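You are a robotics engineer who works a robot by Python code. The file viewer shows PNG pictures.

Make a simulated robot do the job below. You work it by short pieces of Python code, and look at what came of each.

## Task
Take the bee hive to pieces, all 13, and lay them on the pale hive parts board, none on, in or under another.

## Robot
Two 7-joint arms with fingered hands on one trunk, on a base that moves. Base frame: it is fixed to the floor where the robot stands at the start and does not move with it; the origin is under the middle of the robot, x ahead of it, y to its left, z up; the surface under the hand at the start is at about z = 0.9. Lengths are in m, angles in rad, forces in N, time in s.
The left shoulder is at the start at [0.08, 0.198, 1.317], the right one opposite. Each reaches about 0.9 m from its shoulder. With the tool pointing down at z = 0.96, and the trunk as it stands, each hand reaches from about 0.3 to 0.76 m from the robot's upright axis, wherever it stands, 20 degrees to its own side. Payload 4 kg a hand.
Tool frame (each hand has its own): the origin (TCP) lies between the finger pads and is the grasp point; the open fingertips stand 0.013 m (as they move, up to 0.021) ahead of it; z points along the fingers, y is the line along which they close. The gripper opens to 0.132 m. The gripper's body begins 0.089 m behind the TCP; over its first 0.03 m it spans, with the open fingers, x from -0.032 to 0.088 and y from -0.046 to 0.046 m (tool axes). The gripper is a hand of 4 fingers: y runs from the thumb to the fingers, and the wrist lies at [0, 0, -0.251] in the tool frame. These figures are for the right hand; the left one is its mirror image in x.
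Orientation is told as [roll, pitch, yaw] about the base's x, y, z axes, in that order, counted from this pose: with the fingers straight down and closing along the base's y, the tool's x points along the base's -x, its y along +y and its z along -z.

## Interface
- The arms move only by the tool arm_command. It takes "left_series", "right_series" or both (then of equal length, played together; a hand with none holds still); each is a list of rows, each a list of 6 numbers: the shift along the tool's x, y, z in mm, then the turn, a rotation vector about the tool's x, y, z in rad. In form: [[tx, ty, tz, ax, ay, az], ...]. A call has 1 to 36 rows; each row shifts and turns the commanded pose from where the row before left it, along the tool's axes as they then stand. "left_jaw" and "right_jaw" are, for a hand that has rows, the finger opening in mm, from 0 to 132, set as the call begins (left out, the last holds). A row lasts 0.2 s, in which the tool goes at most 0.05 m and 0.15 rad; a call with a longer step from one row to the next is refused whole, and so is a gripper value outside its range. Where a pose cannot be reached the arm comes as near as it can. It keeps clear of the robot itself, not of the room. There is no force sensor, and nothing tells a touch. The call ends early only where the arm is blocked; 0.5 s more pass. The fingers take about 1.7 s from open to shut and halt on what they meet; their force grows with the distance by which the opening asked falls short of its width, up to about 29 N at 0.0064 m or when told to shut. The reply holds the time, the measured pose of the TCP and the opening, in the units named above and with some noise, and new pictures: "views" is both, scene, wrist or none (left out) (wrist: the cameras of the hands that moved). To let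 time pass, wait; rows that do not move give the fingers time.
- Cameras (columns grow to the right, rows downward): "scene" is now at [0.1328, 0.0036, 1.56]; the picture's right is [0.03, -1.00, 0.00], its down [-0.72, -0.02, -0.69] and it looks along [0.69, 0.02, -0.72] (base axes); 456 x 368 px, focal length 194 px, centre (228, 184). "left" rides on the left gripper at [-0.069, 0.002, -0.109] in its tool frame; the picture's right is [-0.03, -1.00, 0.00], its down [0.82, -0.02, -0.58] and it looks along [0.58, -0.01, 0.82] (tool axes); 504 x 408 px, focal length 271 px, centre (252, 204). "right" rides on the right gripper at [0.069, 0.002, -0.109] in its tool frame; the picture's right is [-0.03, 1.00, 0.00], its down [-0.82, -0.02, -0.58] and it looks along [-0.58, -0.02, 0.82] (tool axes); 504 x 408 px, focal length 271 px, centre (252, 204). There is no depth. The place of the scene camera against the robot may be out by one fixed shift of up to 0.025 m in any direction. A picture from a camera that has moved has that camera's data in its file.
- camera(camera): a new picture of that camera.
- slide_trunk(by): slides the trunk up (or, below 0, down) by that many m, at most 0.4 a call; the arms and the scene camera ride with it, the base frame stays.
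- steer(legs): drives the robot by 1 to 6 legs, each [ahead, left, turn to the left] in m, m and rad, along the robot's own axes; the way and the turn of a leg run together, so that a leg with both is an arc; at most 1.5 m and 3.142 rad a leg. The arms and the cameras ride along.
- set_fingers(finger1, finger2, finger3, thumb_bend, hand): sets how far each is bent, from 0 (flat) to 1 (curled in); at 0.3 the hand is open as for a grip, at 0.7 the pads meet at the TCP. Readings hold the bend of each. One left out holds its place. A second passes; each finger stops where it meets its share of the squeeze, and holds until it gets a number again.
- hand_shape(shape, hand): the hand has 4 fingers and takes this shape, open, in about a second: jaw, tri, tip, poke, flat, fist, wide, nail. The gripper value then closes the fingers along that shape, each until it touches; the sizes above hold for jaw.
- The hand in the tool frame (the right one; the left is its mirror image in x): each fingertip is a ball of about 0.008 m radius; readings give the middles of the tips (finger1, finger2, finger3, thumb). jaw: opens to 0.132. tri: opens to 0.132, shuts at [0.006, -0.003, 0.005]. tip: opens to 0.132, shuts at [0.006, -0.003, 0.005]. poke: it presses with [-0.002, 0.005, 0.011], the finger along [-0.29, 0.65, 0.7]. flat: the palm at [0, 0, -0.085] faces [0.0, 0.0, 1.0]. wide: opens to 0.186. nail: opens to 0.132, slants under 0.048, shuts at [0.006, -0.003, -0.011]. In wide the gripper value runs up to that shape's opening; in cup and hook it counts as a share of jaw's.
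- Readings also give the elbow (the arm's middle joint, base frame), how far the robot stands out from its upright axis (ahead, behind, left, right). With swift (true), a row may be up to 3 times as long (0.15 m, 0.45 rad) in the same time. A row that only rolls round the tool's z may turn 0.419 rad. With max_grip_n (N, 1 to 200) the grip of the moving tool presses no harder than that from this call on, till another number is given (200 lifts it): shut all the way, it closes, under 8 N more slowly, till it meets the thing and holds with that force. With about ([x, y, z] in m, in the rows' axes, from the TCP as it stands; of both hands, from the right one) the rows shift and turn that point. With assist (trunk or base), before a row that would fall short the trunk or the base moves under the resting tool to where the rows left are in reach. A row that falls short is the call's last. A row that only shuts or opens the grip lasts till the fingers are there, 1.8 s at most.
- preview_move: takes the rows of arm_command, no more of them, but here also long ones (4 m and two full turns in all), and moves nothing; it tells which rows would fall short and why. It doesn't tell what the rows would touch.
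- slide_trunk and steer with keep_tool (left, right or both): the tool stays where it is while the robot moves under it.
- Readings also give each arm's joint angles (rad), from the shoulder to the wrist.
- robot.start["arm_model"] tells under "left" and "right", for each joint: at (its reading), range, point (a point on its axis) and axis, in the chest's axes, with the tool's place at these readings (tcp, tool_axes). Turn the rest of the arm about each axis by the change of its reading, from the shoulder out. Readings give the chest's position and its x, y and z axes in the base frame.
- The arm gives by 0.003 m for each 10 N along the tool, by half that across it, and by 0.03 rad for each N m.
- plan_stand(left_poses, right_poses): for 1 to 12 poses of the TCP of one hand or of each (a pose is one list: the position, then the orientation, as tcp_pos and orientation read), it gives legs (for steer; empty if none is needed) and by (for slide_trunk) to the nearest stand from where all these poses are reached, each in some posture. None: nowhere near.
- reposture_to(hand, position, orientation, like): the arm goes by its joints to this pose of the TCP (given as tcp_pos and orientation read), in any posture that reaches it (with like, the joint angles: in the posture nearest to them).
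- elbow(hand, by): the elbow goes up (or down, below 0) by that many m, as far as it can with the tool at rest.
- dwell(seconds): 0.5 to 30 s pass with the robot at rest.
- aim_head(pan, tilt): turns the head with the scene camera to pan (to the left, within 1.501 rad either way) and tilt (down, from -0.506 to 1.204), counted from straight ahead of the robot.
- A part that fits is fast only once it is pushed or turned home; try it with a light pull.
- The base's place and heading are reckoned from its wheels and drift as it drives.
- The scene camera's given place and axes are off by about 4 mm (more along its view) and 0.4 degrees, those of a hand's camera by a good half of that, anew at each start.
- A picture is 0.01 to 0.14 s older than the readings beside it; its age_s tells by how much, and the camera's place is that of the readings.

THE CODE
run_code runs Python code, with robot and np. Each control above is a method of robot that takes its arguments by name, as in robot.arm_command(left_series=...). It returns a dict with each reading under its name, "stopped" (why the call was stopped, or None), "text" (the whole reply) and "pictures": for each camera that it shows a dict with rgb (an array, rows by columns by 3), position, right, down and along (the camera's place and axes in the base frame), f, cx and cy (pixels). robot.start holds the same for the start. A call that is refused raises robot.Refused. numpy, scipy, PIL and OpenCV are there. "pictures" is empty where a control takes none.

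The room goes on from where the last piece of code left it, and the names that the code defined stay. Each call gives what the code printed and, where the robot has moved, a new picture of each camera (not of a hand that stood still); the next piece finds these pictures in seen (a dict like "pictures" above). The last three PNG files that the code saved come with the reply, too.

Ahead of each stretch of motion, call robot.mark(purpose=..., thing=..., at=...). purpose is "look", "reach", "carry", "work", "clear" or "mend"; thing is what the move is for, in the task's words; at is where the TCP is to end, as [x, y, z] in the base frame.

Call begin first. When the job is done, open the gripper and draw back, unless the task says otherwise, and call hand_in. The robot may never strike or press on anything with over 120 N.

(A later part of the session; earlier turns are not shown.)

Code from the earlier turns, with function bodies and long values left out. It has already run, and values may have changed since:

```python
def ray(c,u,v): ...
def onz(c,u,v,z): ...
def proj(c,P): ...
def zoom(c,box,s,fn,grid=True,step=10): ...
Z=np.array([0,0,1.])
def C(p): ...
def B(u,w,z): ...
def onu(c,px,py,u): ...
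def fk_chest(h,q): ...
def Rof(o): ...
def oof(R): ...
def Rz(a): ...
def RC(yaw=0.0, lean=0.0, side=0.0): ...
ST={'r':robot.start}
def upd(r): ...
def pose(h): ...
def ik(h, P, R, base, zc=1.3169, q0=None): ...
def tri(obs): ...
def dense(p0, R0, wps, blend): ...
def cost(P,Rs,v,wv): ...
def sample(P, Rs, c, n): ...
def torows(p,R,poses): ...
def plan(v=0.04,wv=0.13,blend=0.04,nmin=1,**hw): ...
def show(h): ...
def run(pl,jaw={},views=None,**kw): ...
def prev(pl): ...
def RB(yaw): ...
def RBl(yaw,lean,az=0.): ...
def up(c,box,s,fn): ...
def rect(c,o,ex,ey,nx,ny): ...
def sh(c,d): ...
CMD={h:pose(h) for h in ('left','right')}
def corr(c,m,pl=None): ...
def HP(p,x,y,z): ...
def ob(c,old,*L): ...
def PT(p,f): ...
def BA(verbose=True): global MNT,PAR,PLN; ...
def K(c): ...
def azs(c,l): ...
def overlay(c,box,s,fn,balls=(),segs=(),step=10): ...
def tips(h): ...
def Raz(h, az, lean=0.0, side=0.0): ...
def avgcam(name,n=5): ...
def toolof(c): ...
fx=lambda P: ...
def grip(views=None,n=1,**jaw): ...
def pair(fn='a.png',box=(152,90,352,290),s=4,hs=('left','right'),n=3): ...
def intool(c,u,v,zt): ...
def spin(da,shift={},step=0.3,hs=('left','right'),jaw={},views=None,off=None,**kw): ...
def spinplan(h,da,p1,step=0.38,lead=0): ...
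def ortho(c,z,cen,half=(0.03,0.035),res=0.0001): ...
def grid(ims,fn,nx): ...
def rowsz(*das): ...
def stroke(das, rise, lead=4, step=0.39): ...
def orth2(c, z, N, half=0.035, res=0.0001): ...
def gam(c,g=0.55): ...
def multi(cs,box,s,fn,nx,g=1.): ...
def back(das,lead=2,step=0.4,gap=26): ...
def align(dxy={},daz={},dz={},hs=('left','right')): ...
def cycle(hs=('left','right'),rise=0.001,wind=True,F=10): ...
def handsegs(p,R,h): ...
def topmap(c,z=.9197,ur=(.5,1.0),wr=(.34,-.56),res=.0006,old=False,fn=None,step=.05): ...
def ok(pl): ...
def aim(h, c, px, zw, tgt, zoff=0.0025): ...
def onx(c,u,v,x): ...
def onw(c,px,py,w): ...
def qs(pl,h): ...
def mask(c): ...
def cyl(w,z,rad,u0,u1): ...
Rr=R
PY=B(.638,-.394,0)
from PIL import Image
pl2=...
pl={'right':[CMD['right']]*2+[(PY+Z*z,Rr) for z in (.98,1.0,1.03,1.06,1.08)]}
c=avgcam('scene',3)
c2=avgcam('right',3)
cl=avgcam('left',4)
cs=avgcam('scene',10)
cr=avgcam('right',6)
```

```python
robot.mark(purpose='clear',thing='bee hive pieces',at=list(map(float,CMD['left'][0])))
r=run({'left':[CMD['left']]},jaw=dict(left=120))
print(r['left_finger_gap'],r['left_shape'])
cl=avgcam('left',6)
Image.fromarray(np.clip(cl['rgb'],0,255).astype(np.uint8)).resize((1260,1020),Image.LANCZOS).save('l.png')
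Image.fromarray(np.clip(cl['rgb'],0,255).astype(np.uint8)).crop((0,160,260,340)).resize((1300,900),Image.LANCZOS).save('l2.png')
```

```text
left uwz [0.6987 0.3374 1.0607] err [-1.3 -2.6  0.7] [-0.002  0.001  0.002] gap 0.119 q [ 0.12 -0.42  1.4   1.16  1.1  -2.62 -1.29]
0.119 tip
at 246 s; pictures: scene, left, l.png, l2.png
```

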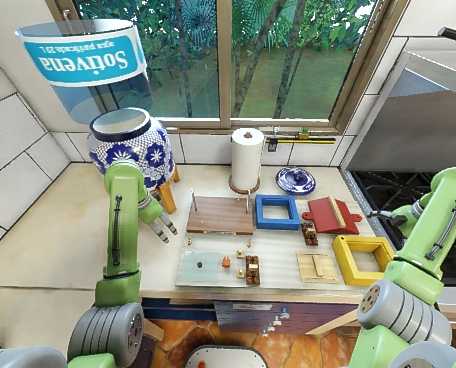

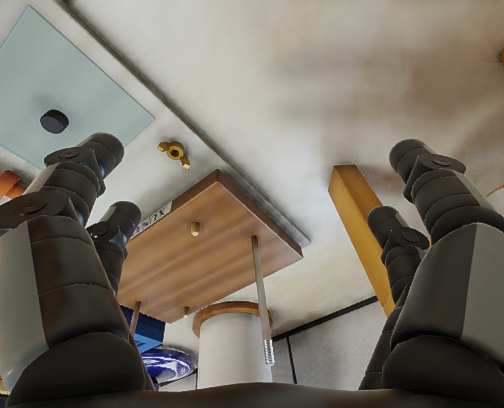

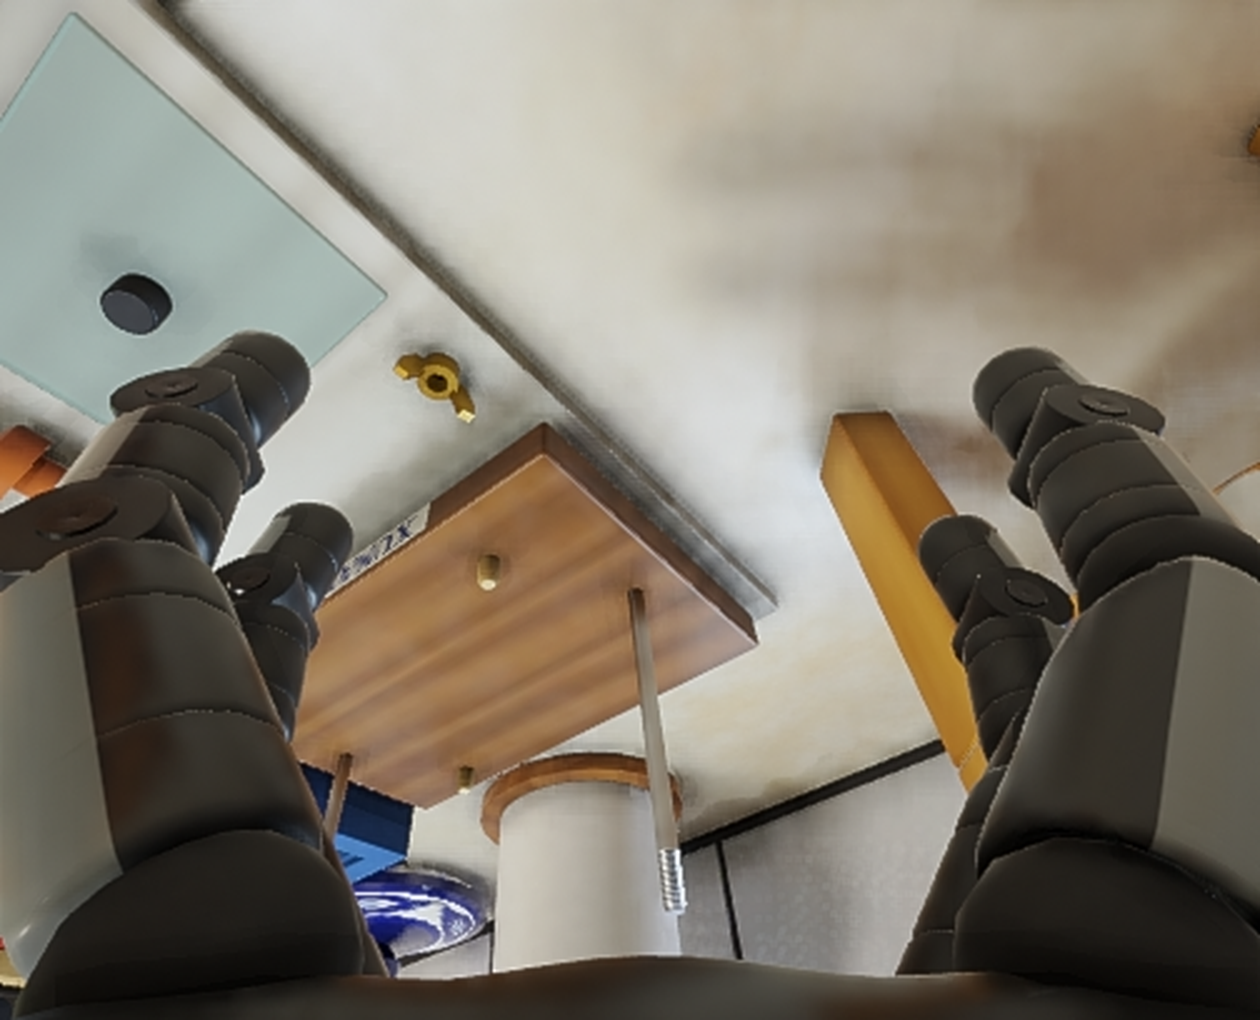

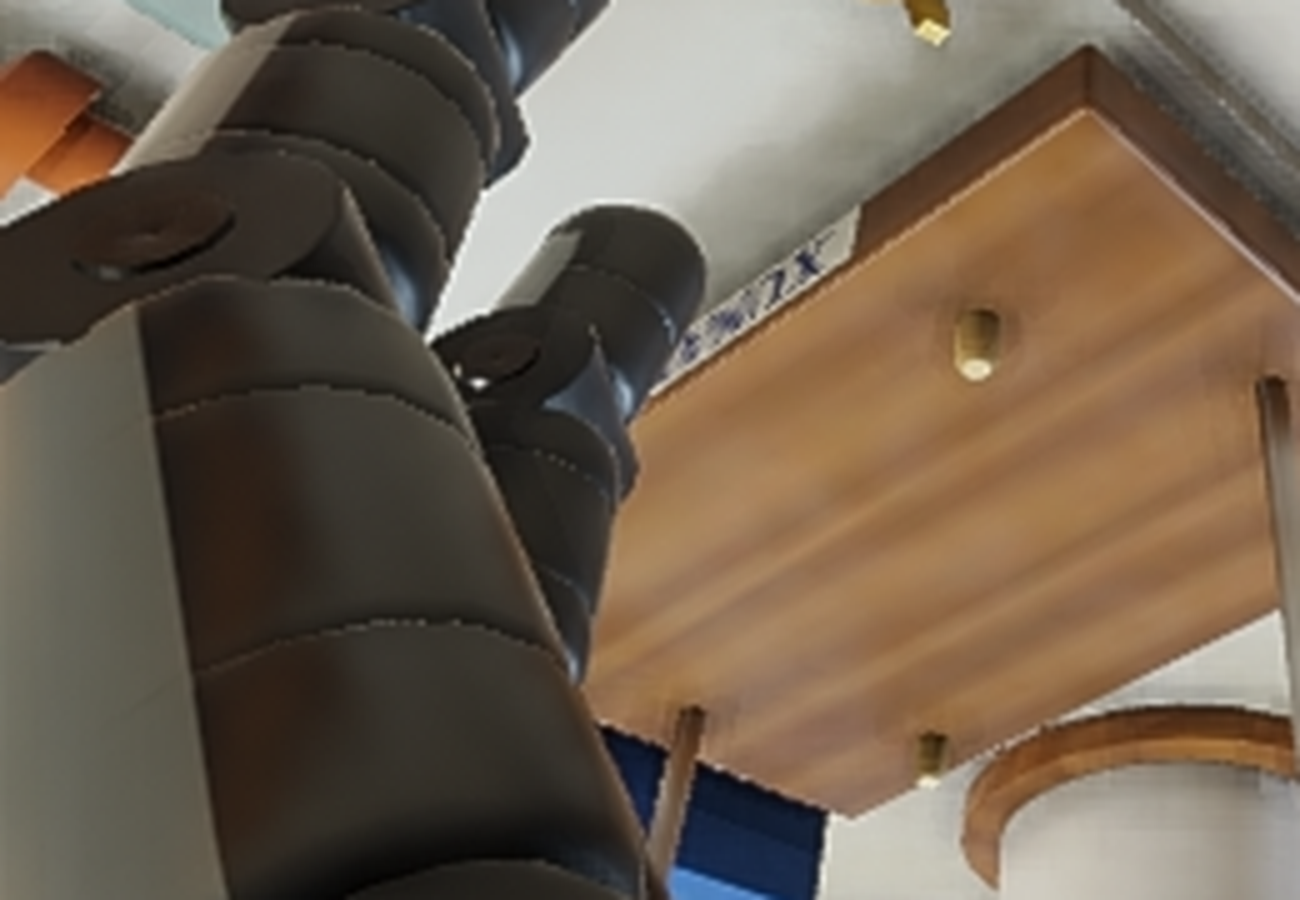

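Request:
hand_in()

```text
Handed in.
```

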